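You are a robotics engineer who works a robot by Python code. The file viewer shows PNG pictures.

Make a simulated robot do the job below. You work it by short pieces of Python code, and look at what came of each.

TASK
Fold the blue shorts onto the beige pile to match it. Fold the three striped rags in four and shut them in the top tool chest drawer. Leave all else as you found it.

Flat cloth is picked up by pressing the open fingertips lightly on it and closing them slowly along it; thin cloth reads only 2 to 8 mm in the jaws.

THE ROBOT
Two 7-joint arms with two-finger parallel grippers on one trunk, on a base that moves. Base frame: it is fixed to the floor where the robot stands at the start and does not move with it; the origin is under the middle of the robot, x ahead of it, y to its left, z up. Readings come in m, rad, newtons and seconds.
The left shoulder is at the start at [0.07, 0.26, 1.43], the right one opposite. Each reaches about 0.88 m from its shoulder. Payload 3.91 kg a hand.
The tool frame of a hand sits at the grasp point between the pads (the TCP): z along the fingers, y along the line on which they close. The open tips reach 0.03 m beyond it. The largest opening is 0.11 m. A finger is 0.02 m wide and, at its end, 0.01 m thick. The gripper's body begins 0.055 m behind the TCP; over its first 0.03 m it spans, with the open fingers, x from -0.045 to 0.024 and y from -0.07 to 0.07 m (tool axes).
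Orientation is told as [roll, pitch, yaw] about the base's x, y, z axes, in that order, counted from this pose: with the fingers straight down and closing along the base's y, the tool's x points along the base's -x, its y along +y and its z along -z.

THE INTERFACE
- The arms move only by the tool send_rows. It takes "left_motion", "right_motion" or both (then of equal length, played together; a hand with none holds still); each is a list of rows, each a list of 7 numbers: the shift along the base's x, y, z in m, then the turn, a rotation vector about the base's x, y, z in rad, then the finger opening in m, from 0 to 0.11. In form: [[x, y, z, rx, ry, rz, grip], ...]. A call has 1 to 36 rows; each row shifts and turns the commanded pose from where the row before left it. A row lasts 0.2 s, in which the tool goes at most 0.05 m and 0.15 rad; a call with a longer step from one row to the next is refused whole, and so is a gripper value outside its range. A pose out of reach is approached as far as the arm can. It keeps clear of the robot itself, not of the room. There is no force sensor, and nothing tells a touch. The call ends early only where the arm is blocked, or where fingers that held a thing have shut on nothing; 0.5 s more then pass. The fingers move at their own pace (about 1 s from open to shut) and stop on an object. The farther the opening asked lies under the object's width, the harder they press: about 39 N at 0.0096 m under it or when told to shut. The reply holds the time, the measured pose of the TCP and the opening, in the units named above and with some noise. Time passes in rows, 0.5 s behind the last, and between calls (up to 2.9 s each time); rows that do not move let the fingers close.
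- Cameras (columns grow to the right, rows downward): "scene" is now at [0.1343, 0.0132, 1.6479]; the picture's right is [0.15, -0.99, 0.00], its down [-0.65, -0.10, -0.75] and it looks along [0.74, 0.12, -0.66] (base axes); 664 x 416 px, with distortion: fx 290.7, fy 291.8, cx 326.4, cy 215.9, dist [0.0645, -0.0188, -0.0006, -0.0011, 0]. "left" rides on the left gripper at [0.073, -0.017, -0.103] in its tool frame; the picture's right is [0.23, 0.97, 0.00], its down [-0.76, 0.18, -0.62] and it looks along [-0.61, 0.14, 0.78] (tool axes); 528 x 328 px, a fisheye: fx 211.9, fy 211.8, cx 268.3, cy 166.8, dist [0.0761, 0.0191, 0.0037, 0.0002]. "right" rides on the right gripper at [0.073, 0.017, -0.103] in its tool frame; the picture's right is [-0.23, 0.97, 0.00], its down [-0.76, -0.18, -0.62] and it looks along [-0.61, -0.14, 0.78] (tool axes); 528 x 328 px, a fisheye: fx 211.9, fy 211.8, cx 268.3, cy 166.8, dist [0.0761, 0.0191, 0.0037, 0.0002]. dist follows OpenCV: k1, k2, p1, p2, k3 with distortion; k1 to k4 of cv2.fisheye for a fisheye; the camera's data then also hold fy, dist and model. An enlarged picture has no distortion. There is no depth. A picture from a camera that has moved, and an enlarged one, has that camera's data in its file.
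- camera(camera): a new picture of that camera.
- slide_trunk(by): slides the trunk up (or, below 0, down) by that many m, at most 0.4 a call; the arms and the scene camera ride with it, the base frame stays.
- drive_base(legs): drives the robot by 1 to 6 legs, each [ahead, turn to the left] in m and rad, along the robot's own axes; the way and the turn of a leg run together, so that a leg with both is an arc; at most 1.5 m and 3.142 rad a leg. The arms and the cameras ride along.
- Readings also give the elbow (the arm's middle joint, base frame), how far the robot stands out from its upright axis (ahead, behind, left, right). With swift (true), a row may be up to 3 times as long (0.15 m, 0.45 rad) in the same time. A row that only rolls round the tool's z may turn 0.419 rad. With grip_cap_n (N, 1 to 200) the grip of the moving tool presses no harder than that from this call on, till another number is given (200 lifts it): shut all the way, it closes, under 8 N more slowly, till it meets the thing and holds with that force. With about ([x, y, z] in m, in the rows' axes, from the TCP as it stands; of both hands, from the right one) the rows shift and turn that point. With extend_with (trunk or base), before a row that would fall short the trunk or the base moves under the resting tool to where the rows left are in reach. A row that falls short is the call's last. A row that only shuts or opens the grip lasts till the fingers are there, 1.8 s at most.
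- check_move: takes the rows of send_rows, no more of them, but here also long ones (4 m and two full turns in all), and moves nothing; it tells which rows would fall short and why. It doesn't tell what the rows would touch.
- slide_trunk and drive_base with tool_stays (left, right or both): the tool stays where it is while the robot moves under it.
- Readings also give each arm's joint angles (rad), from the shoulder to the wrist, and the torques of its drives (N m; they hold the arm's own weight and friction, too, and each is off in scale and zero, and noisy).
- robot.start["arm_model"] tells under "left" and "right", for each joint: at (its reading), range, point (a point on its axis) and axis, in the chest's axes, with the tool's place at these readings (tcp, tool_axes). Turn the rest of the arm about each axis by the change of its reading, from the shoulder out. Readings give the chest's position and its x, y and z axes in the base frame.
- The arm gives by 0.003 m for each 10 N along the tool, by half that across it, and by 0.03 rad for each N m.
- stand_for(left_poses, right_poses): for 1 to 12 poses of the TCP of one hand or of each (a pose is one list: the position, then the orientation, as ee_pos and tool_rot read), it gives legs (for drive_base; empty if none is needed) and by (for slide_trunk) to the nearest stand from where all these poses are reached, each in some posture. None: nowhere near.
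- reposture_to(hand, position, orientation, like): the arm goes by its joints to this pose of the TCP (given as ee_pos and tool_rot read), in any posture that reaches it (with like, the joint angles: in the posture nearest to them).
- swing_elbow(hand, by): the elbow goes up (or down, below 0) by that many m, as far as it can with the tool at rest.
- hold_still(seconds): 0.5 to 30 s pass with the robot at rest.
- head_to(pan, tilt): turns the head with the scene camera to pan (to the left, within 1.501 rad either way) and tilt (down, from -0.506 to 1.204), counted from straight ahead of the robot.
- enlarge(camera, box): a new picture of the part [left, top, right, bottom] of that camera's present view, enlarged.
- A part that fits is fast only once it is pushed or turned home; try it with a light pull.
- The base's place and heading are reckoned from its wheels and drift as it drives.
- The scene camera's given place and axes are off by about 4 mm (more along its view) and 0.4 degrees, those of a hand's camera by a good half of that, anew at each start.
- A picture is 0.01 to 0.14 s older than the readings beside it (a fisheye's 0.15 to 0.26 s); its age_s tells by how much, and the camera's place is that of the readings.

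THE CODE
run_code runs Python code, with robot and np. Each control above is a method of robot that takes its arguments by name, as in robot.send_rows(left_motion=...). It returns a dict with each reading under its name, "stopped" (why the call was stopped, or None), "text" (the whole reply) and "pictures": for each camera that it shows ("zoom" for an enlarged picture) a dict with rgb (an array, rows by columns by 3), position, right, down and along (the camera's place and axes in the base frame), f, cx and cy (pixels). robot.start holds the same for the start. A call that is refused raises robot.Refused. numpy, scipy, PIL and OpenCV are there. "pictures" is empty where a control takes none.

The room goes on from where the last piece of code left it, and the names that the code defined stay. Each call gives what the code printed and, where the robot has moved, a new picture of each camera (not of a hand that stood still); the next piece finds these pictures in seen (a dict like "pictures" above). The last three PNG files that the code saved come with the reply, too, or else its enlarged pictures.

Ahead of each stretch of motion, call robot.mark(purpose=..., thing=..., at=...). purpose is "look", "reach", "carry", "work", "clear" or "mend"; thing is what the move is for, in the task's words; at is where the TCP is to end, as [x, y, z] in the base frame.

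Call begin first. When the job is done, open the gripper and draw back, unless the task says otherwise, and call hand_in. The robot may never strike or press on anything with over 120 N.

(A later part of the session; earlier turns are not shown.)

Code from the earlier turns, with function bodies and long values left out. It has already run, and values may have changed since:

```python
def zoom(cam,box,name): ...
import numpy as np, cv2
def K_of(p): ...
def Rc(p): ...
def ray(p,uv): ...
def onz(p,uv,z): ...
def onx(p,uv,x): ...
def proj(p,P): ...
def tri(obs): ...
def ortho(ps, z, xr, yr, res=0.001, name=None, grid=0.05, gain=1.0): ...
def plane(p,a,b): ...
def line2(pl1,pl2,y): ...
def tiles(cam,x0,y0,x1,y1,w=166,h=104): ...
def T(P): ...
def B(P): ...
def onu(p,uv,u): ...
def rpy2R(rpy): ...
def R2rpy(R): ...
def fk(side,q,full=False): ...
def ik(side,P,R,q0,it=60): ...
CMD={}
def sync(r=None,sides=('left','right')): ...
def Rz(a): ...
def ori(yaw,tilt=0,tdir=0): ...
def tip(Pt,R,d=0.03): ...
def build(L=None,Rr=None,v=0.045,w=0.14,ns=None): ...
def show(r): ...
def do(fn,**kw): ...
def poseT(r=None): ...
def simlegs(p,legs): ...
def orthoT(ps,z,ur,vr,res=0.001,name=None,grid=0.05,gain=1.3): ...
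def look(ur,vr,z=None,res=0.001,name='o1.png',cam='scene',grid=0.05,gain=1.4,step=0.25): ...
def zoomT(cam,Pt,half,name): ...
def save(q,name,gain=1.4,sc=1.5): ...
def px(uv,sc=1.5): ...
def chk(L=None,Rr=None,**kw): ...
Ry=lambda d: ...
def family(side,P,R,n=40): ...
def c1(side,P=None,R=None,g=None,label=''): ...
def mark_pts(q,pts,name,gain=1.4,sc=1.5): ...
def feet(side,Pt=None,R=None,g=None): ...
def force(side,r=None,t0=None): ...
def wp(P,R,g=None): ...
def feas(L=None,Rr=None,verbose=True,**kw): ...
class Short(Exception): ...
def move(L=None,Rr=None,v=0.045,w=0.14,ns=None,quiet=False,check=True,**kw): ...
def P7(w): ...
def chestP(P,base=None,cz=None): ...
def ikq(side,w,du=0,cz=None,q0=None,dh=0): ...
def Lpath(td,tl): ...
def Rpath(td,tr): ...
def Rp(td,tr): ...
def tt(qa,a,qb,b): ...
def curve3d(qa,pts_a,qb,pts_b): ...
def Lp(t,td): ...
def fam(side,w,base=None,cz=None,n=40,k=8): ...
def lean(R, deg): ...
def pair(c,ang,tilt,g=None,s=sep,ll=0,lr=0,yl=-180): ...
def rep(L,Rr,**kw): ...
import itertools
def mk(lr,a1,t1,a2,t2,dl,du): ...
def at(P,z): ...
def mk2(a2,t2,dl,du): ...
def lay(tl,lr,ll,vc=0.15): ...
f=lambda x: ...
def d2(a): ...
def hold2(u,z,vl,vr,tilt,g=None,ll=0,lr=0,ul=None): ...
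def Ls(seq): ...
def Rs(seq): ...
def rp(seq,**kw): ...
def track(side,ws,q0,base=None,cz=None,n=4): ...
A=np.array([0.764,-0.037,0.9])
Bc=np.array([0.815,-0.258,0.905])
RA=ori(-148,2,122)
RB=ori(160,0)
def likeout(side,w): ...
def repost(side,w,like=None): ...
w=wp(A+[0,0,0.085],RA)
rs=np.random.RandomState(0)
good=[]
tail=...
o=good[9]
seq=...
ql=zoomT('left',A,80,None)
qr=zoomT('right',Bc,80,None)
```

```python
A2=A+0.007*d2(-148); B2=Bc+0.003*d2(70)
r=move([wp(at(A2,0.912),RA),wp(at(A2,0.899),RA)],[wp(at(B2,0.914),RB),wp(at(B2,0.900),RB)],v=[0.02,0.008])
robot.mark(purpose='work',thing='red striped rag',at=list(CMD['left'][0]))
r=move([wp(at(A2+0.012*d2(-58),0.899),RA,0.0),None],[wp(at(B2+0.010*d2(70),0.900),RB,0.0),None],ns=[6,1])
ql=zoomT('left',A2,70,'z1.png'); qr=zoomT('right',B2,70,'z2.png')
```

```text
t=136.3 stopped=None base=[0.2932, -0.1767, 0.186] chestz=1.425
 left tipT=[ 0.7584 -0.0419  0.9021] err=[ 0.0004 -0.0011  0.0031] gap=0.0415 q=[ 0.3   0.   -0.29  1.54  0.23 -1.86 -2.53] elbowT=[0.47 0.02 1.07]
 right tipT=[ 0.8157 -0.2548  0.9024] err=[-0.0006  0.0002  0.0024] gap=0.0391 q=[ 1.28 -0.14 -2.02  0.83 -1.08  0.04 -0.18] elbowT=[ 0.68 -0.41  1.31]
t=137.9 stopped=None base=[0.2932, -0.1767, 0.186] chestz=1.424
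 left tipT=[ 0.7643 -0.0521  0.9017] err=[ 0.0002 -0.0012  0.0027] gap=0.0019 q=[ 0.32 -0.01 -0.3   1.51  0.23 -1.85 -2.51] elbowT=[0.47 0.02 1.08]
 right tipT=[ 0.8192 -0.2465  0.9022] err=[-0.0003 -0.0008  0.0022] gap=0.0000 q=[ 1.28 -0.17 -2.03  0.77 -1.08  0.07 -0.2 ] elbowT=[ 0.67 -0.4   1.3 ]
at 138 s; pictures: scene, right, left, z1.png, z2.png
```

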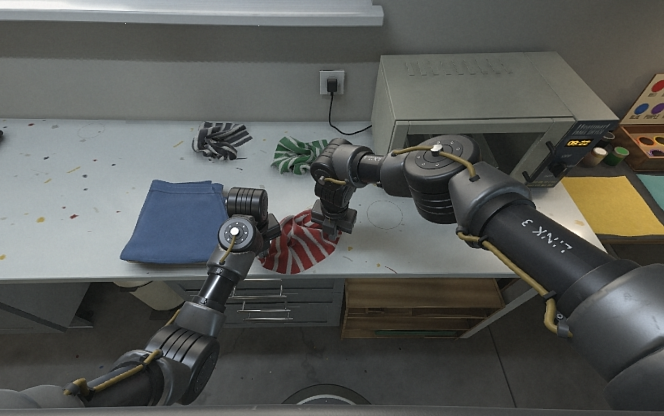

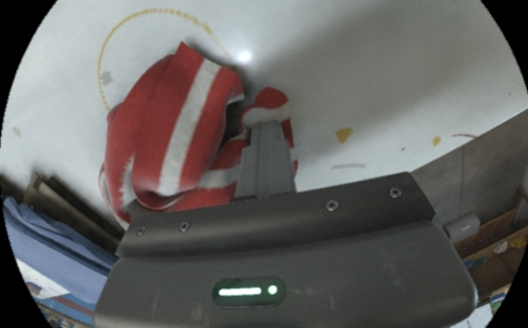

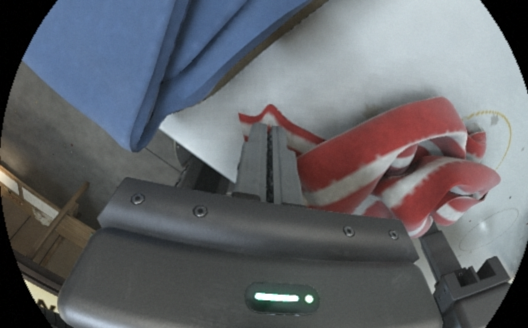

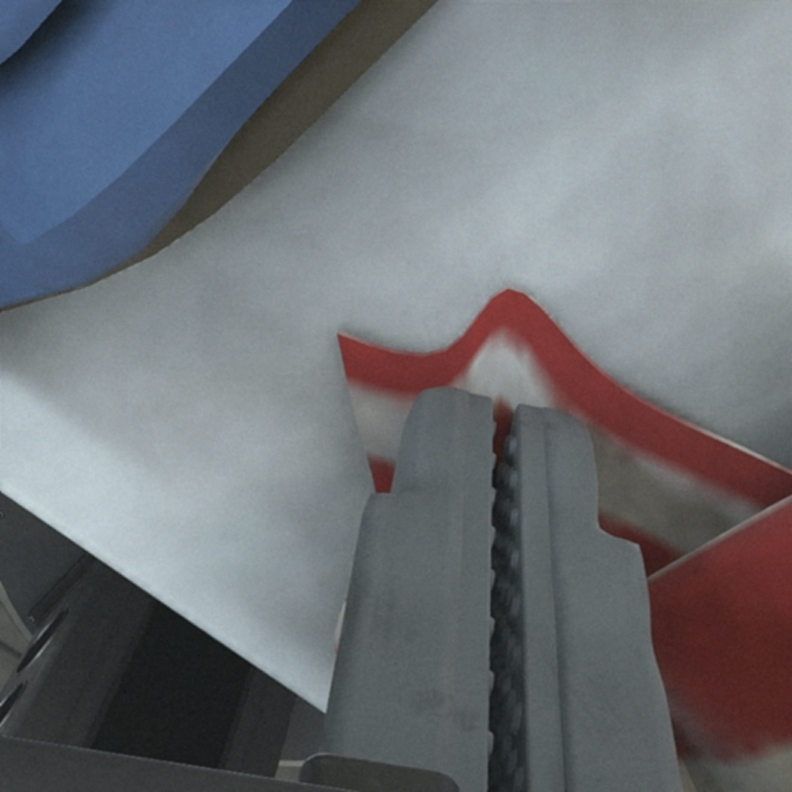

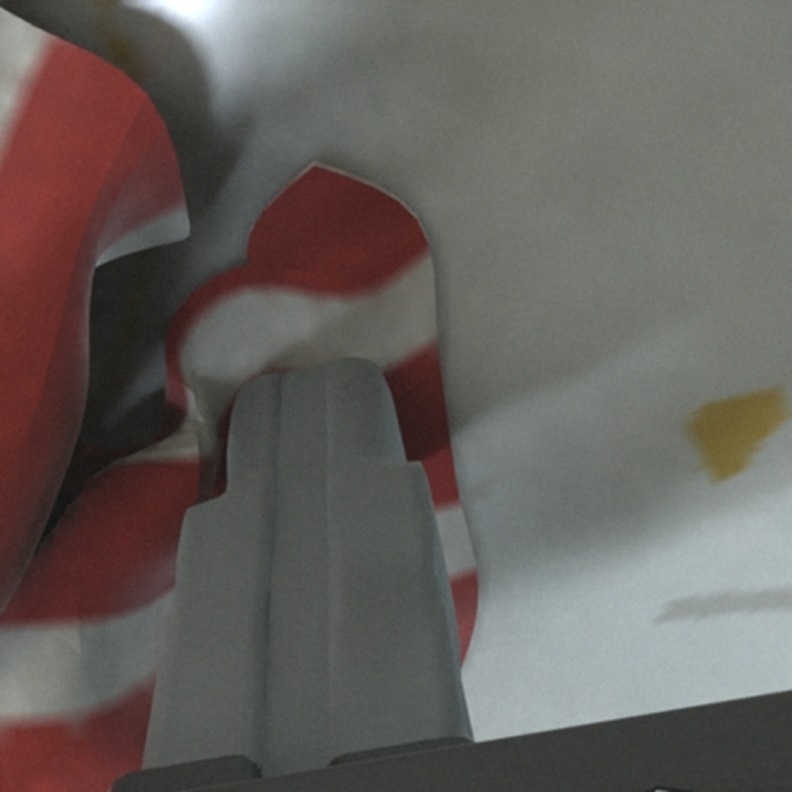

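```python
for p in [(315,163),(425,232),(440,340),(455,500),(475,580),(250,250),(168,340)]: print(p,T(onz(qr,px(p),0.904)))
robot.mark(purpose='mend',thing='red striped rag',at=list(B([0.835,-0.25,0.96])))
r=move(None,[wp(np.array([0.822,-0.247,0.915]),RB,0.012),wp(np.array([0.832,-0.248,0.935]),RB,0.034)],v=0.02)
qr=zoomT('right',[0.835,-0.25,0.903],70,'z2.png')
qa=zoomT('scene',[0.835,-0.25,0.903],30,'z1.png')
```

```text
(315, 163) [ 0.848  -0.2648  0.904 ]
(425, 232) [ 0.8342 -0.2713  0.904 ]
(440, 340) [ 0.8213 -0.2661  0.904 ]
(455, 500) [ 0.7993 -0.2561  0.904 ]
(475, 580) [ 0.7854 -0.2518  0.904 ]
(250, 250) [ 0.8438 -0.2527  0.904 ]
(168, 340) [ 0.84   -0.2373  0.904 ]
t=139.0 stopped=None base=[0.2933, -0.1767, 0.186] chestz=1.424
 left tipT=[ 0.765  -0.0524  0.9017] err=[ 0.0009 -0.0014  0.0027] gap=0.0019 q=[ 0.32 -0.01 -0.3   1.51  0.23 -1.85 -2.51] elbowT=[0.47 0.02 1.08]
 right tipT=[ 0.831  -0.2489  0.9352] err=[-0.0009 -0.0011  0.0002] gap=0.0341 q=[ 1.34 -0.16 -2.    0.8  -1.13  0.1  -0.2 ] elbowT=[ 0.68 -0.4   1.33]
at 139 s; pictures: scene, right, z2.png, z1.png
```

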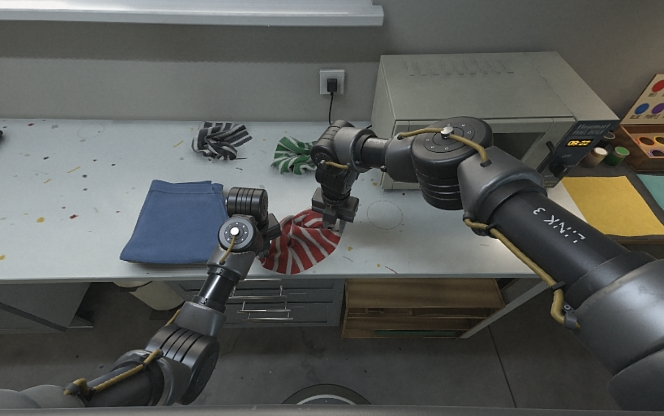

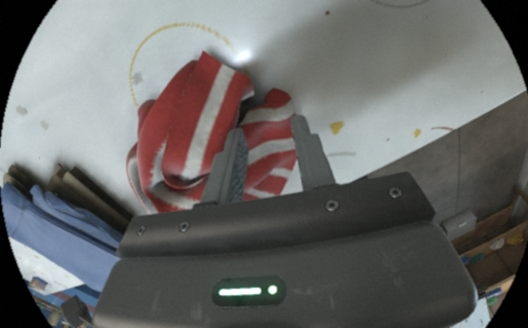

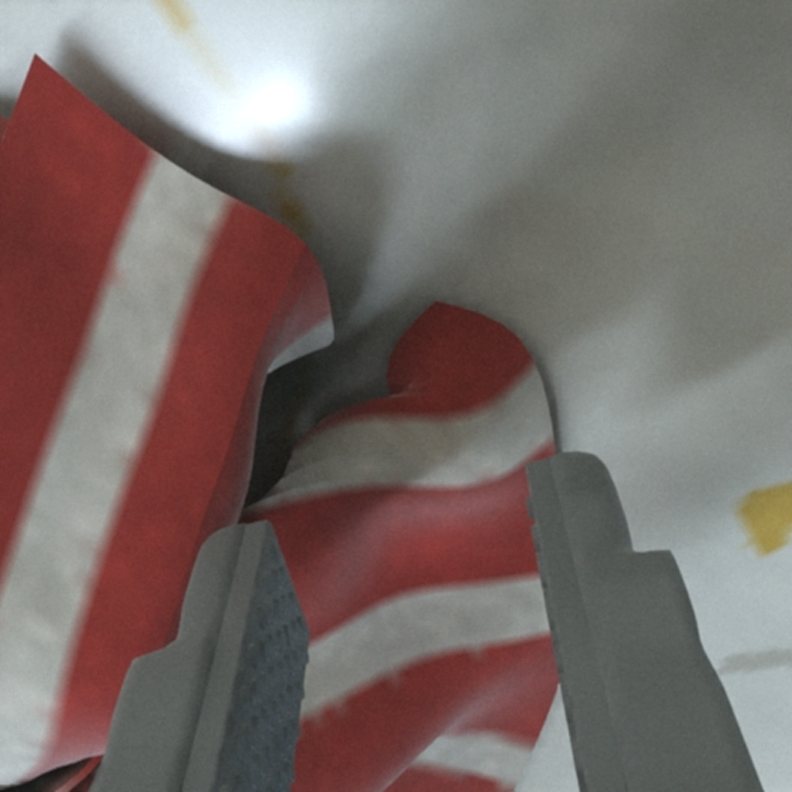

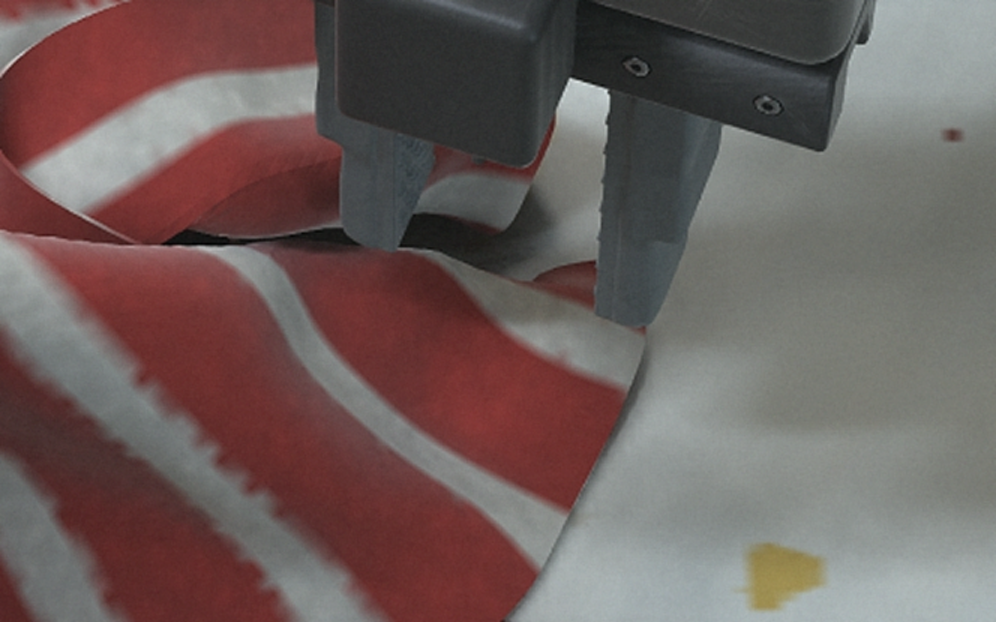

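```python
for p,z in [((437,303),0.904),((533,365),0.904),((553,440),0.904),((420,455),0.907),((300,470),0.912),((330,560),0.912)]: print(p,T(onz(qr,px(p),z)))
e=T(onz(qr,px((553,440)),0.904)); 
RB2=ori(165,0)
B3=at(e+(0.008+0.016)*d2(75),0.9); print(B3)
mark_pts(qr,feet('right',B3+[0,0,0.003],RB2,0.032),'z1.png')
```

```text
(437, 303) [ 0.8476 -0.2646  0.904 ]
(533, 365) [ 0.8318 -0.2719  0.904 ]
(553, 440) [ 0.8195 -0.2687  0.904 ]
(420, 455) [ 0.8301 -0.2503  0.907 ]
(300, 470) [ 0.84   -0.2347  0.912 ]
(330, 560) [ 0.8246 -0.2293  0.912 ]
[ 0.8257 -0.2455  0.9   ]
at 139 s; pictures: z1.png
```

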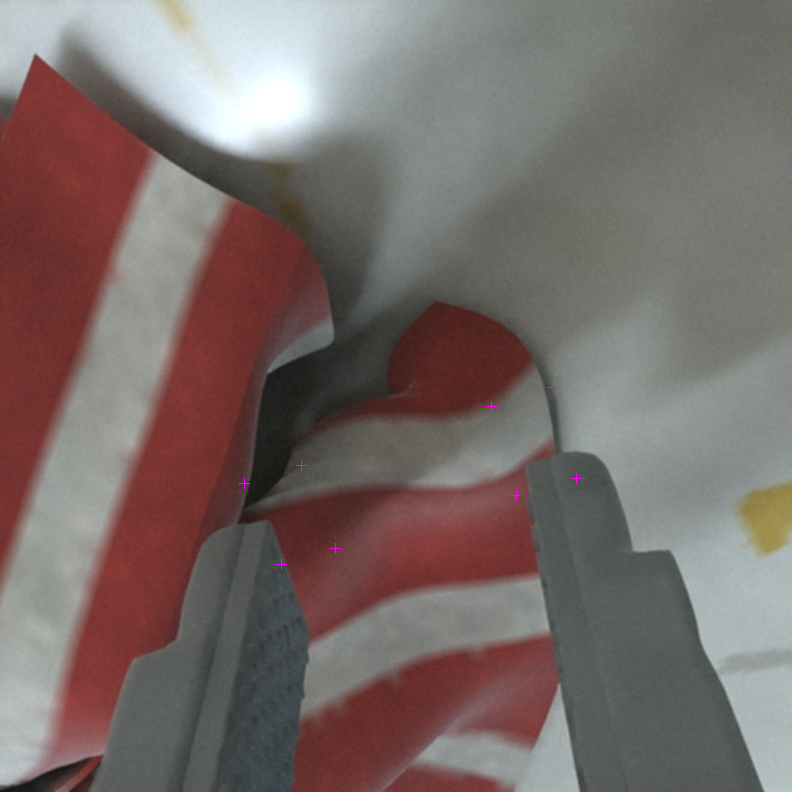

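```python
RB2=ori(171,0); B3=at(e+(0.008+0.016)*d2(81),0.9)
r=move(None,[wp(at(B3,0.913),RB2,0.032),wp(at(B3,0.8975),RB2)],v=[0.02,0.008])
r=move(None,[wp(at(B3,0.8975),RB2,0.0),None],ns=[7,1])
qr=zoomT('right',B3,70,'z2.png')
```

```text
t=140.1 stopped=None base=[0.2933, -0.1767, 0.186] chestz=1.425
 left tipT=[ 0.7644 -0.0526  0.9018] err=[ 0.0002 -0.0017  0.0028] gap=0.0019 q=[ 0.32 -0.01 -0.3   1.51  0.23 -1.85 -2.51] elbowT=[0.47 0.02 1.08]
 right tipT=[ 0.8231 -0.2449  0.9027] err=[-0.0003 -0.0003  0.0052] gap=0.0310 q=[ 1.29 -0.19 -2.08  0.74 -1.05  0.13 -0.38] elbowT=[ 0.67 -0.39  1.31]
t=147.0 stopped=None base=[0.2933, -0.1767, 0.186] chestz=1.424
 left tipT=[ 0.7645 -0.0525  0.9017] err=[ 0.0003 -0.0015  0.0027] gap=0.0019 q=[ 0.32 -0.01 -0.3   1.51  0.23 -1.85 -2.51] elbowT=[0.47 0.02 1.08]
 right tipT=[ 0.8237 -0.243   0.9028] err=[-0.      0.0016  0.0053] gap=0.0047 q=[ 1.29 -0.19 -2.08  0.74 -1.04  0.13 -0.38] elbowT=[ 0.67 -0.39  1.31]
at 147 s; pictures: scene, right, z2.png
```

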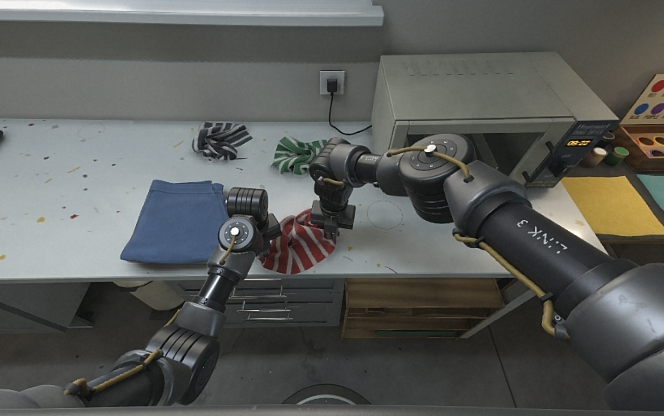

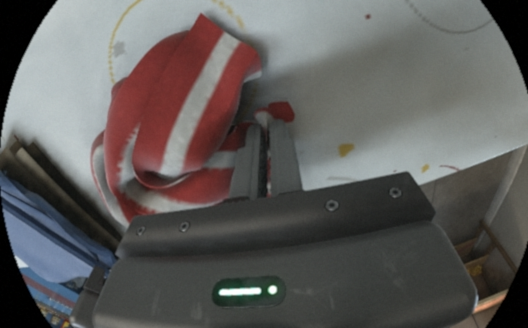

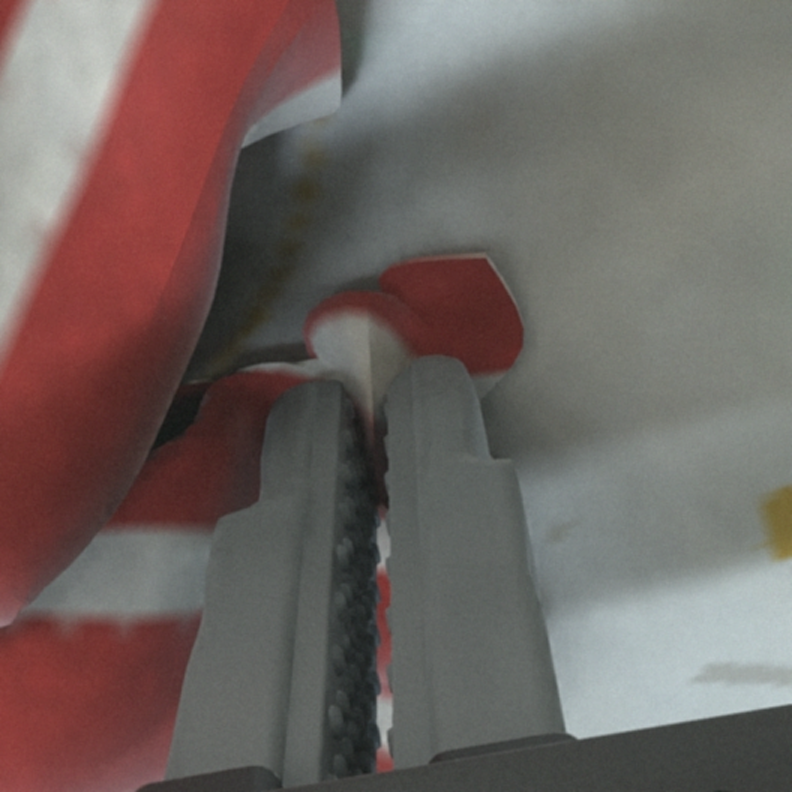

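```python
def mkl(t1,ln,u): return [(wp(np.array([0.775,-0.058,0.96]),ori(-138,10,-10)),wp(np.array([0.825,-0.26,0.96]),ori(155,8,20))),(wp(np.array([0.80,-0.065,1.07]),ori(-112,30,-10)),wp(np.array([0.825,-0.315,1.07]),ori(118,28,20))),hold2(u,1.20,-0.07,-0.35,t1,None,ln,ln)]
ok=[o for o in itertools.product((50,40,60),(15,25,5),(0.83,0.86)) if feas(Ls(mkl(*o)),Rs(mkl(*o)),verbose=0,v=0.04)]
print(ok)
seq=mkl(*ok[0])
robot.mark(purpose='work',thing='red striped rag',at=list(seq[-1][0][0]))
r=move(Ls(seq),Rs(seq),v=0.04)
q=zoomT('scene',[0.85,-0.21,1.05],110,'z1.png')
```

```text
[(50, 15, 0.83), (50, 15, 0.86), (50, 25, 0.83), (50, 25, 0.86), (50, 5, 0.83), (50, 5, 0.86), (40, 15, 0.83), (40, 15, 0.86), (40, 25, 0.86), (40, 5, 0.83), (40, 5, 0.86), (60, 15, 0.83), (60, 15, 0.86), (60, 25, 0.83), (60, 25, 0.86), (60, 5, 0.83), (60, 5, 0.86)]
t=150.3 stopped=None base=[0.2932, -0.1767, 0.186] chestz=1.424
 left tipT=[ 0.831  -0.0708  1.2005] err=[ 0.0011 -0.0004  0.0005] gap=0.0015 q=[ 0.41 -0.   -0.3   2.26  0.6  -1.77 -1.89] elbowT=[0.5  0.02 1.09]
 right tipT=[ 0.8298 -0.3494  1.1991] err=[-0.0002  0.0005 -0.0008] gap=0.0022 q=[ 1.57  0.56 -1.62  2.22 -1.21 -0.9   1.38] elbowT=[ 0.66 -0.66  1.42]
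at 151 s; pictures: scene, right, left, z1.png
```

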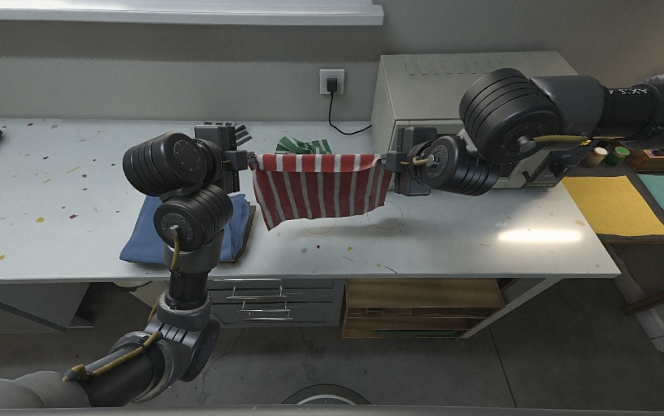

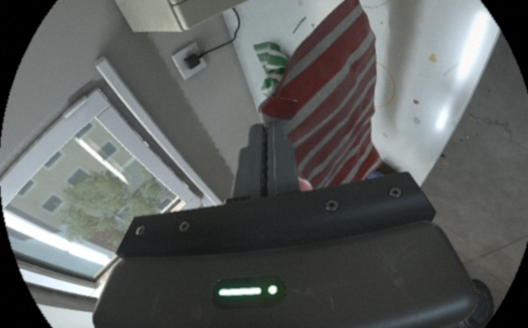

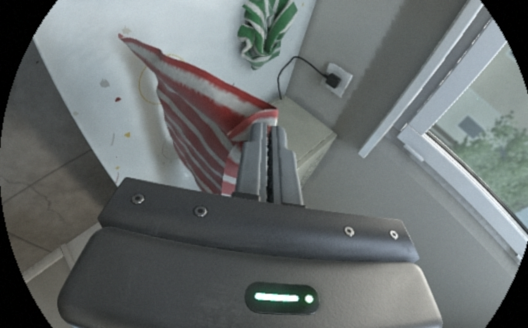

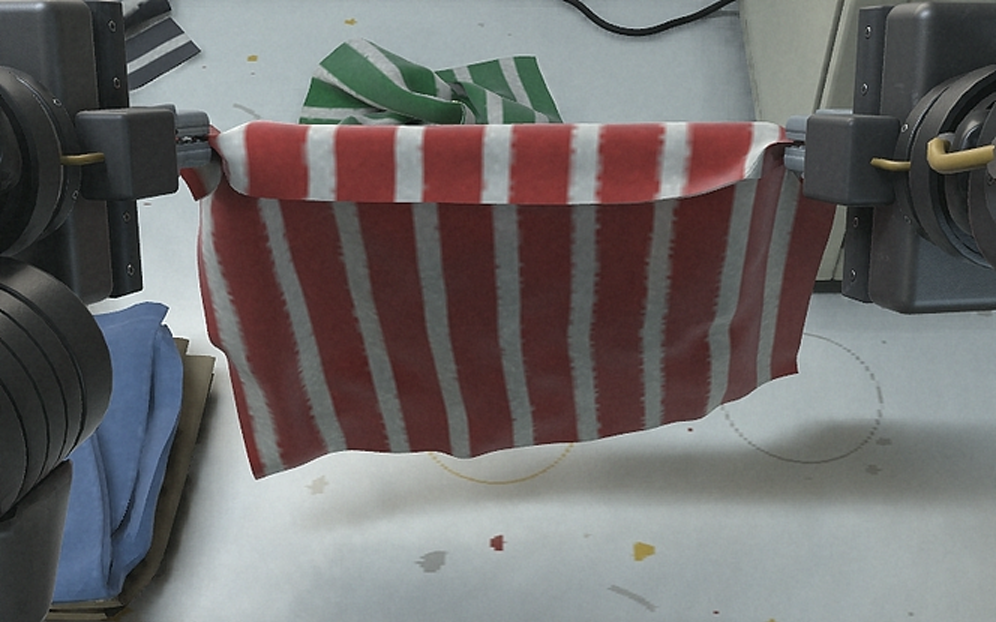

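```python
qa=zoomT('scene',[0.85,-0.21,1.05],110,'z1.png')
ql=zoomT('left',[0.84,-0.1,1.0],110,'z2.png'); qr=zoomT('right',[0.86,-0.33,1.0],110,'z3.png')
```

```text
at 154 s; pictures: z1.png, z2.png, z3.png
```

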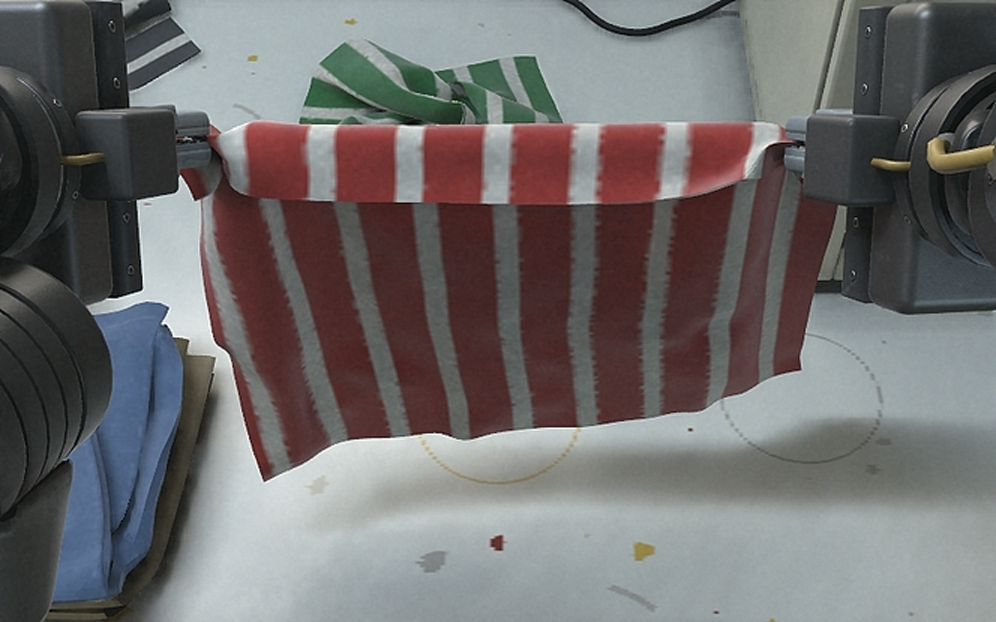

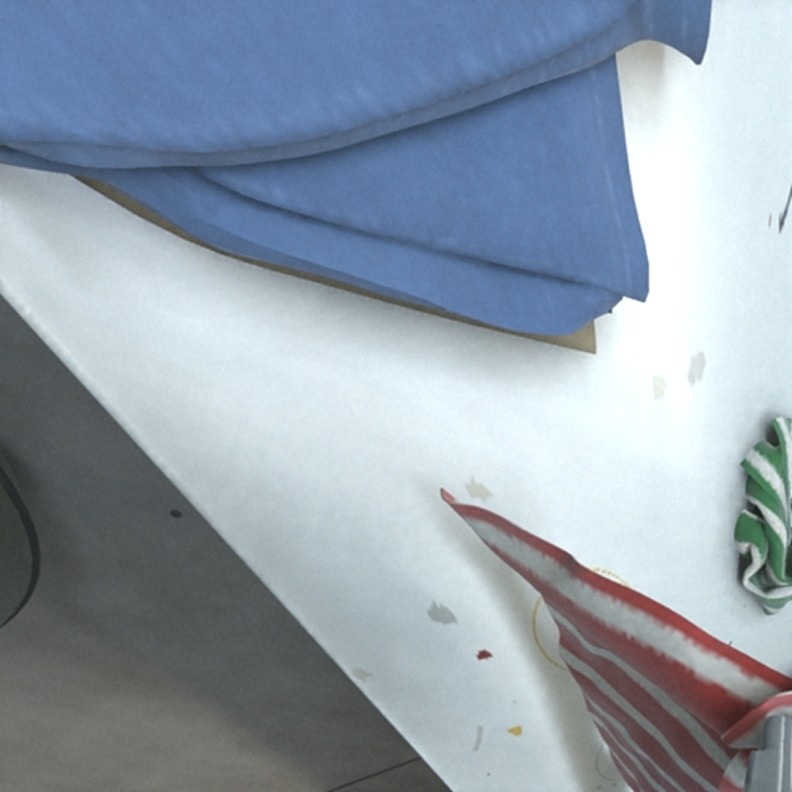

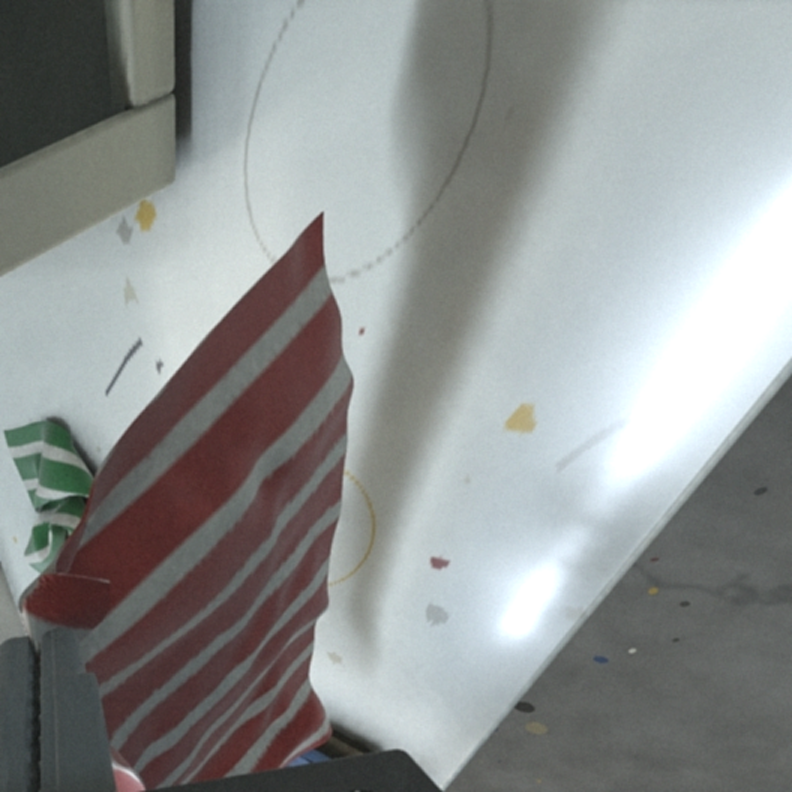

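```python
tt(qa,(265,481),ql,(442,489)); tt(qa,(800,370),qr,(323,212)); tt(qa,(722,402),qr,(352,382))
```

```text
[ 0.8004 -0.0708  0.9583] miss 0.0006
[ 0.876  -0.3935  0.9691] miss 0.0047
[ 0.8405 -0.3403  0.9853] miss 0.0053
at 154 s; pictures: none, as the robot has not moved
```

```python
def zl1(t,ln,u0=0.76): return [hold2(u0,1.155,-0.075,-0.355,t,None,ln,ln),hold2(u0+0.045,1.112,-0.075,-0.355,t,None,ln,ln),hold2(u0+0.11,1.065,-0.075,-0.355,t,None,ln,ln),hold2(u0+0.17,1.025,-0.075,-0.355,45,None,ln*0.6,ln*0.6)]
ok=[o for o in itertools.product((45,40,50,35),(10,15,5,0),(0.76,0.78)) if feas(Ls(zl1(*o)),Rs(zl1(*o)),verbose=0,v=0.03)]
print(ok)
seq=zl1(*ok[0])
robot.mark(purpose='work',thing='red striped rag',at=list(seq[-1][0][0]))
r=move(Ls(seq),Rs(seq),v=0.03)
ps,raw=look((0.68,1.08),(-0.48,0.02),z=0.903,res=0.0006,name='o1.png')
```

```text
[(45, 5, 0.76), (45, 5, 0.78), (45, 0, 0.76), (45, 0, 0.78), (40, 5, 0.76), (40, 5, 0.78), (40, 0, 0.76), (40, 0, 0.78), (50, 5, 0.76), (50, 5, 0.78), (50, 0, 0.76), (50, 0, 0.78), (35, 10, 0.78), (35, 5, 0.78)]
t=157.4 stopped=None base=[0.2933, -0.1767, 0.186] chestz=1.425
 left tipT=[ 0.93   -0.0762  1.0255] err=[ 0.0002 -0.001   0.0004] gap=0.0015 q=[ 0.38  0.02 -0.34  1.63  0.17 -1.22 -1.41] elbowT=[0.49 0.03 1.08]
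 right tipT=[ 0.9301 -0.3554  1.0242] err=[ 0.0001 -0.0002 -0.0009] gap=0.0022 q=[ 1.52  0.27 -2.18  1.56 -0.6  -0.77  1.13] elbowT=[ 0.69 -0.57  1.39]
at 158 s; pictures: scene, right, left, o1.png
```

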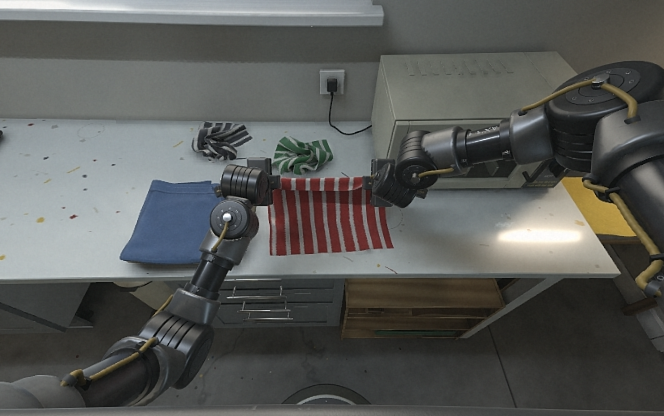

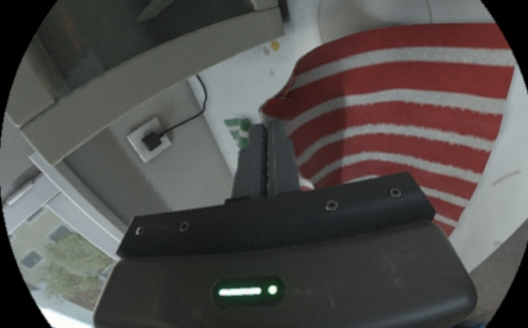

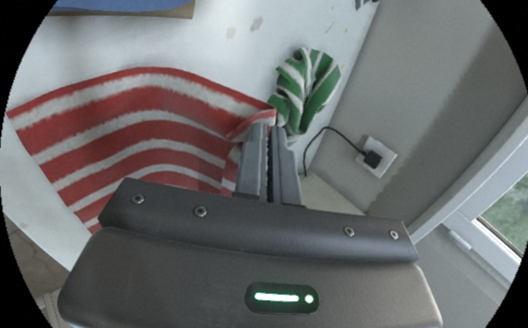

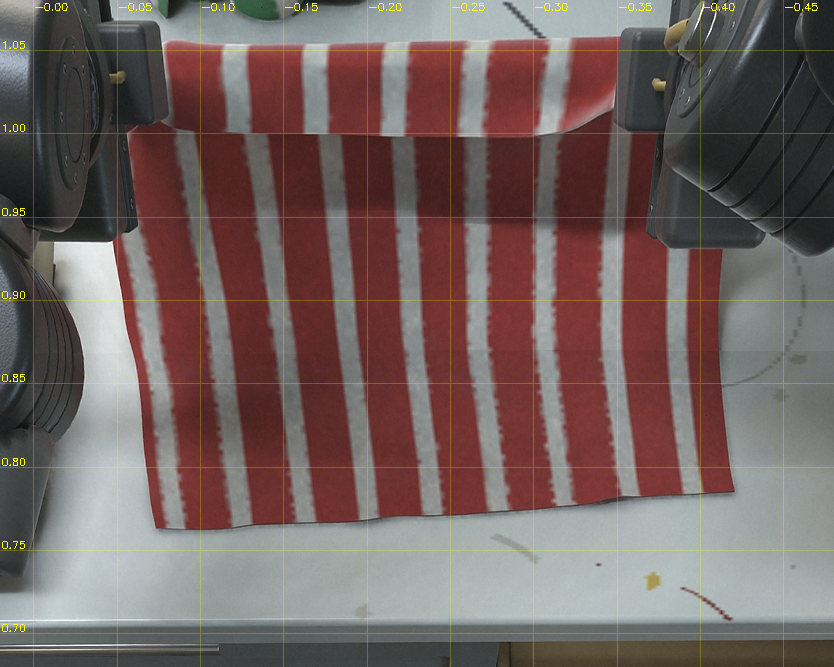

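```python
def h3(ul,ur,z,vl,vr,t,g=None,ln=0,yaw=3.6): return wp(np.array([ul,vl,z]),lean(ori(-90+yaw,t,yaw),-ln),g),wp(np.array([ur,vr,z]),lean(ori(90+yaw,t,yaw),-ln),g)
def zl2(t,ln): return [h3(0.875,0.885,1.0,-0.085,-0.364,45,None,ln),h3(0.82,0.836,0.968,-0.093,-0.372,(45+t)/2,None,ln),h3(0.797,0.815,0.938,-0.096,-0.375,t,None,ln)]
ok=[o for o in itertools.product((25,35,15),(3,0,8)) if feas(Ls(zl2(*o)),Rs(zl2(*o)),verbose=0,v=0.03)]
print(ok)
seq=zl2(*ok[0])
r=move(Ls(seq),Rs(seq),v=0.03)
ps,raw=look((0.68,1.0),(-0.48,0.02),z=0.903,res=0.0006,name='o1.png')
ql=zoomT('left',[0.8,-0.12,0.92],110,'z2.png'); qr=zoomT('right',[0.82,-0.35,0.92],110,'z3.png')
```

```text
[(25, 3), (25, 0), (25, 8), (35, 3), (35, 0), (35, 8), (15, 3), (15, 0), (15, 8)]
t=159.4 stopped=None base=[0.2933, -0.1767, 0.186] chestz=1.424
 left tipT=[ 0.7972 -0.0976  0.9388] err=[ 0.0006 -0.0015  0.0008] gap=0.0015 q=[ 0.24  0.07 -0.55  1.74  0.44 -1.52 -1.39] elbowT=[0.44 0.04 1.06]
 right tipT=[ 0.8147 -0.3762  0.9371] err=[-0.0002 -0.0013 -0.001 ] gap=0.0022 q=[ 1.4   0.36 -2.13  1.67 -0.72 -0.61  1.12] elbowT=[ 0.68 -0.6   1.34]
at 160 s; pictures: scene, right, left, o1.png, z2.png, z3.png
```

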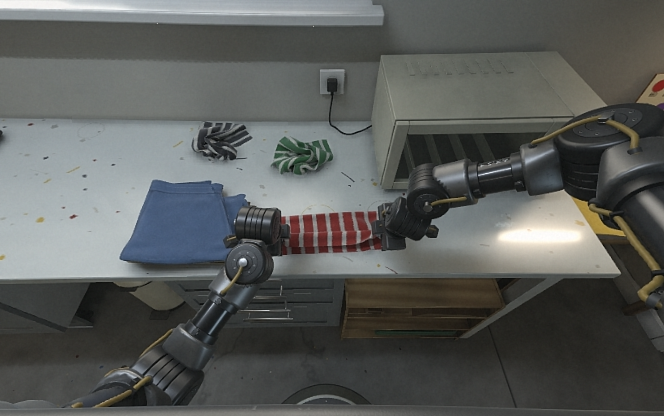

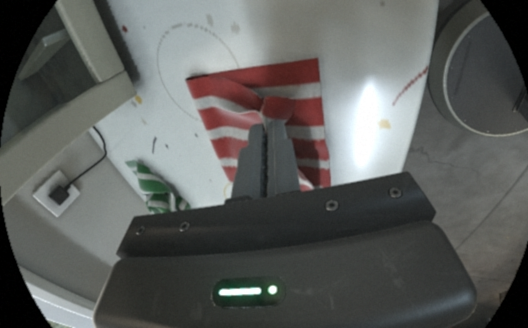

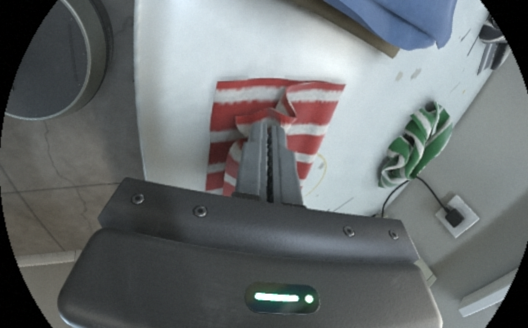

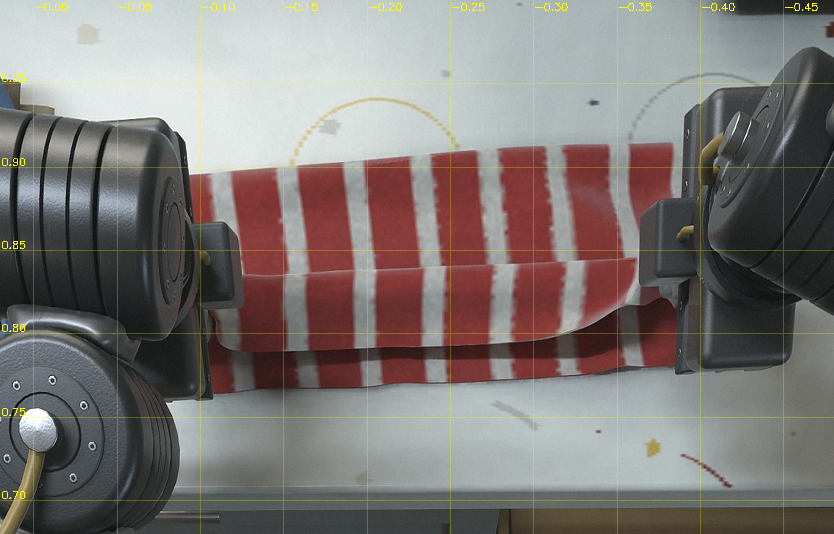

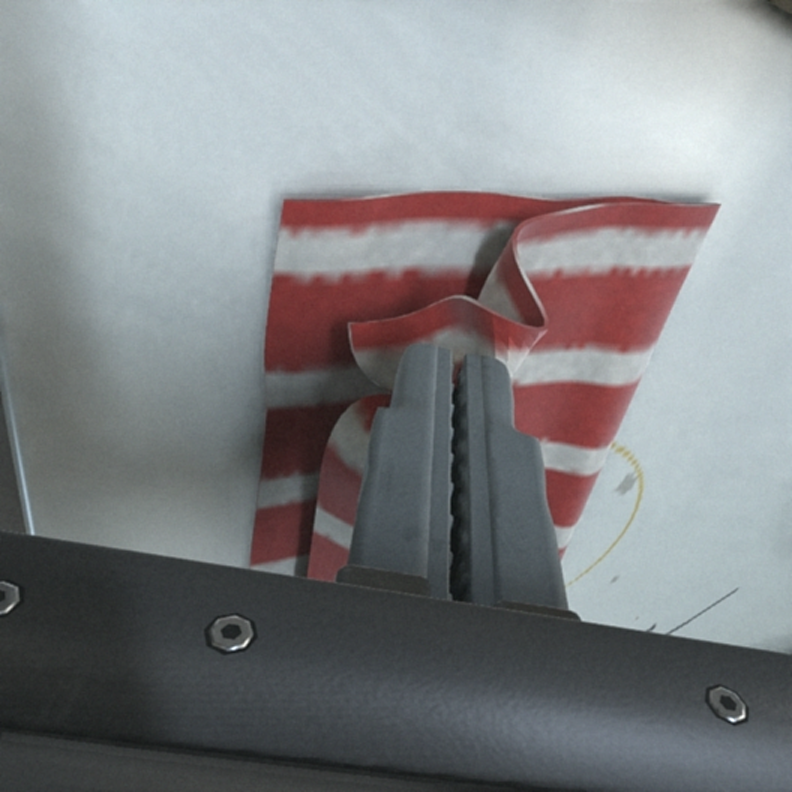

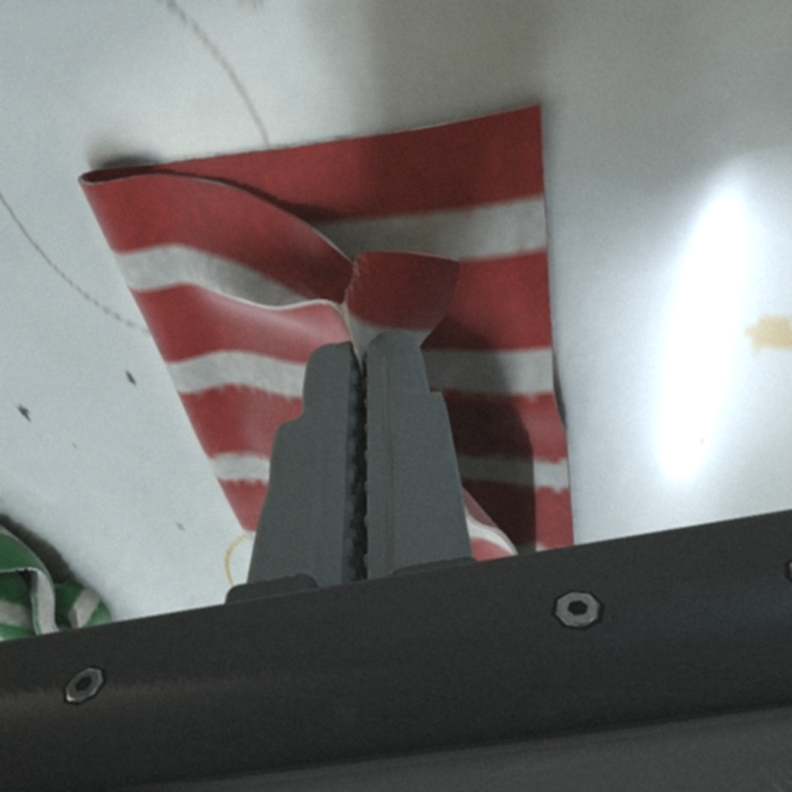

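```python
seq=[h3(0.80,0.818,0.914,-0.096,-0.375,14,None,3),h3(0.80,0.818,0.912,-0.096,-0.375,12,0.03,3),h3(0.795,0.81,0.97,-0.085,-0.39,20,0.045,3)]
robot.mark(purpose='work',thing='red striped rag',at=list(seq[0][0][0]))
r=move(Ls(seq),Rs(seq),v=0.03,ns=[0,3,0])
ps,raw=look((0.68,1.0),(-0.48,0.02),z=0.904,res=0.0006,name='o1.png')
ql=zoomT('left',[0.82,-0.12,0.91],100,'z2.png'); qr=zoomT('right',[0.84,-0.37,0.91],100,'z3.png')
```

```text
t=161.8 stopped=None base=[0.2933, -0.1767, 0.186] chestz=1.424
 left tipT=[ 0.7951 -0.0857  0.9707] err=[ 0.0003 -0.0007  0.0007] gap=0.0446 q=[ 0.29  0.06 -0.49  1.8   0.38 -1.71 -1.4 ] elbowT=[0.46 0.04 1.07]
 right tipT=[ 0.8098 -0.3902  0.9697] err=[-0.0002 -0.0002 -0.0004] gap=0.0446 q=[ 1.48  0.39 -2.11  1.72 -0.84 -0.48  1.18] elbowT=[ 0.68 -0.61  1.38]
at 162 s; pictures: scene, right, left, o1.png, z2.png, z3.png
```

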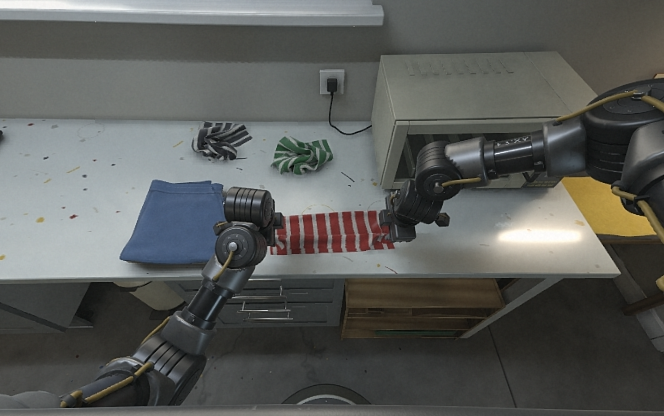

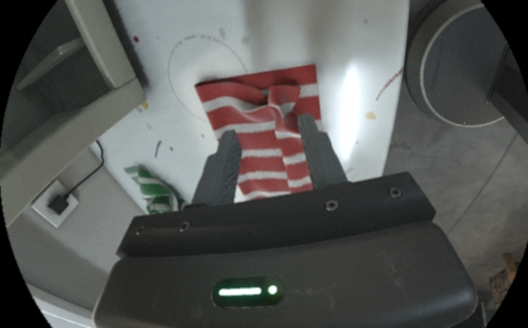

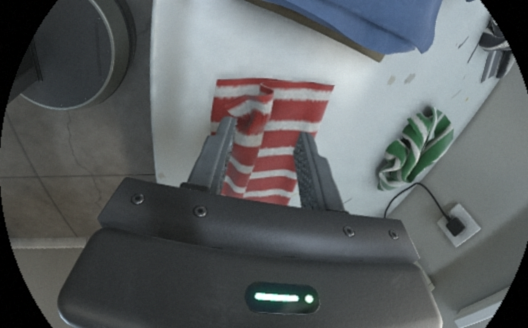

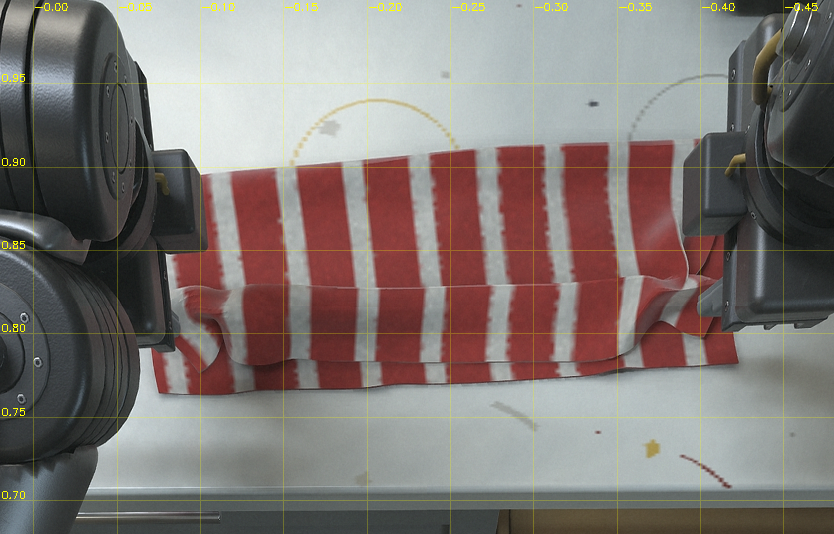

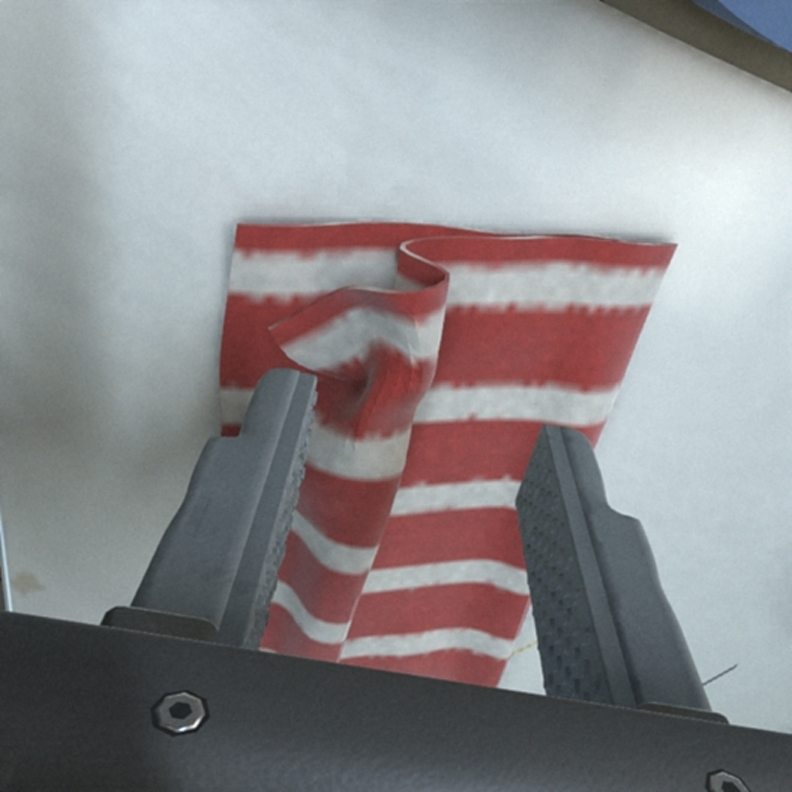

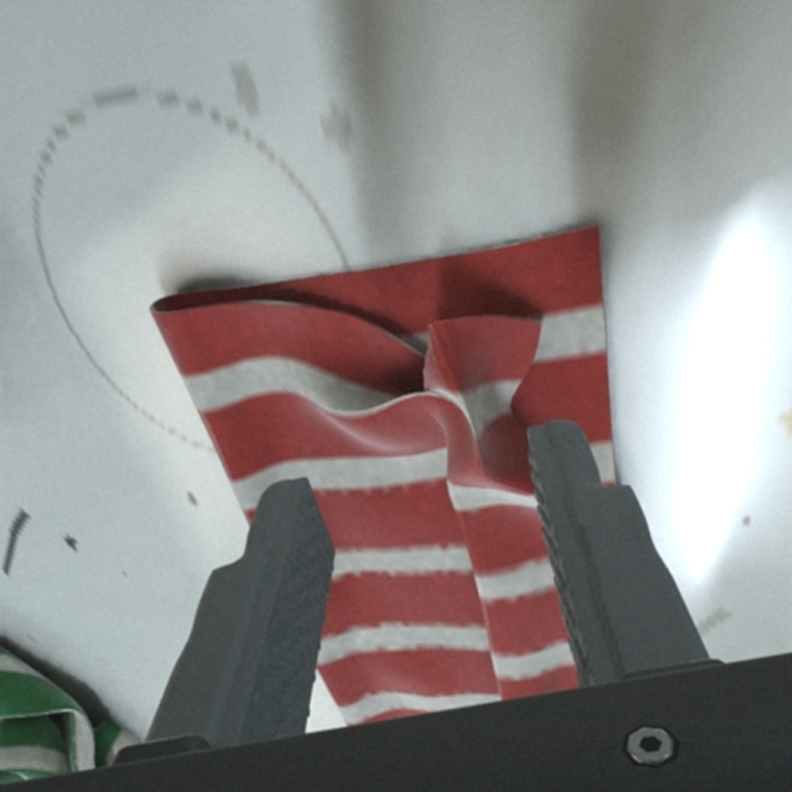

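```python
seq=[h3(0.85,0.865,0.93,-0.11,-0.372,12,0.0,3),h3(0.848,0.862,0.907,-0.11,-0.372,10,0.0,3),h3(0.765,0.78,0.907,-0.112,-0.378,10,0.0,3),h3(0.74,0.755,0.96,-0.10,-0.40,22,0.02,3)]
robot.mark(purpose='work',thing='red striped rag',at=list(seq[2][0][0]))
r=move(Ls(seq),Rs(seq),v=[0.03,0.02,0.02,0.03])
ps,raw=look((0.68,1.0),(-0.48,0.02),z=0.904,res=0.0006,name='o1.png')
ql=zoomT('left',[0.80,-0.12,0.91],100,'z2.png'); qr=zoomT('right',[0.82,-0.37,0.91],100,'z3.png')
```

```text
t=164.8 stopped=None base=[0.2932, -0.1767, 0.186] chestz=1.425
 left tipT=[ 0.74   -0.101   0.9605] err=[ 0.0001 -0.0009  0.0005] gap=0.0201 q=[ 0.22  0.19 -0.71  1.95  0.47 -1.69 -1.24] elbowT=[0.43 0.08 1.06]
 right tipT=[ 0.7551 -0.4006  0.96  ] err=[ 0.0001 -0.0007 -0.0001] gap=0.0201 q=[ 1.44  0.45 -2.14  1.92 -0.84 -0.67  1.25] elbowT=[ 0.67 -0.63  1.36]
at 165 s; pictures: scene, right, left, o1.png, z2.png, z3.png
```

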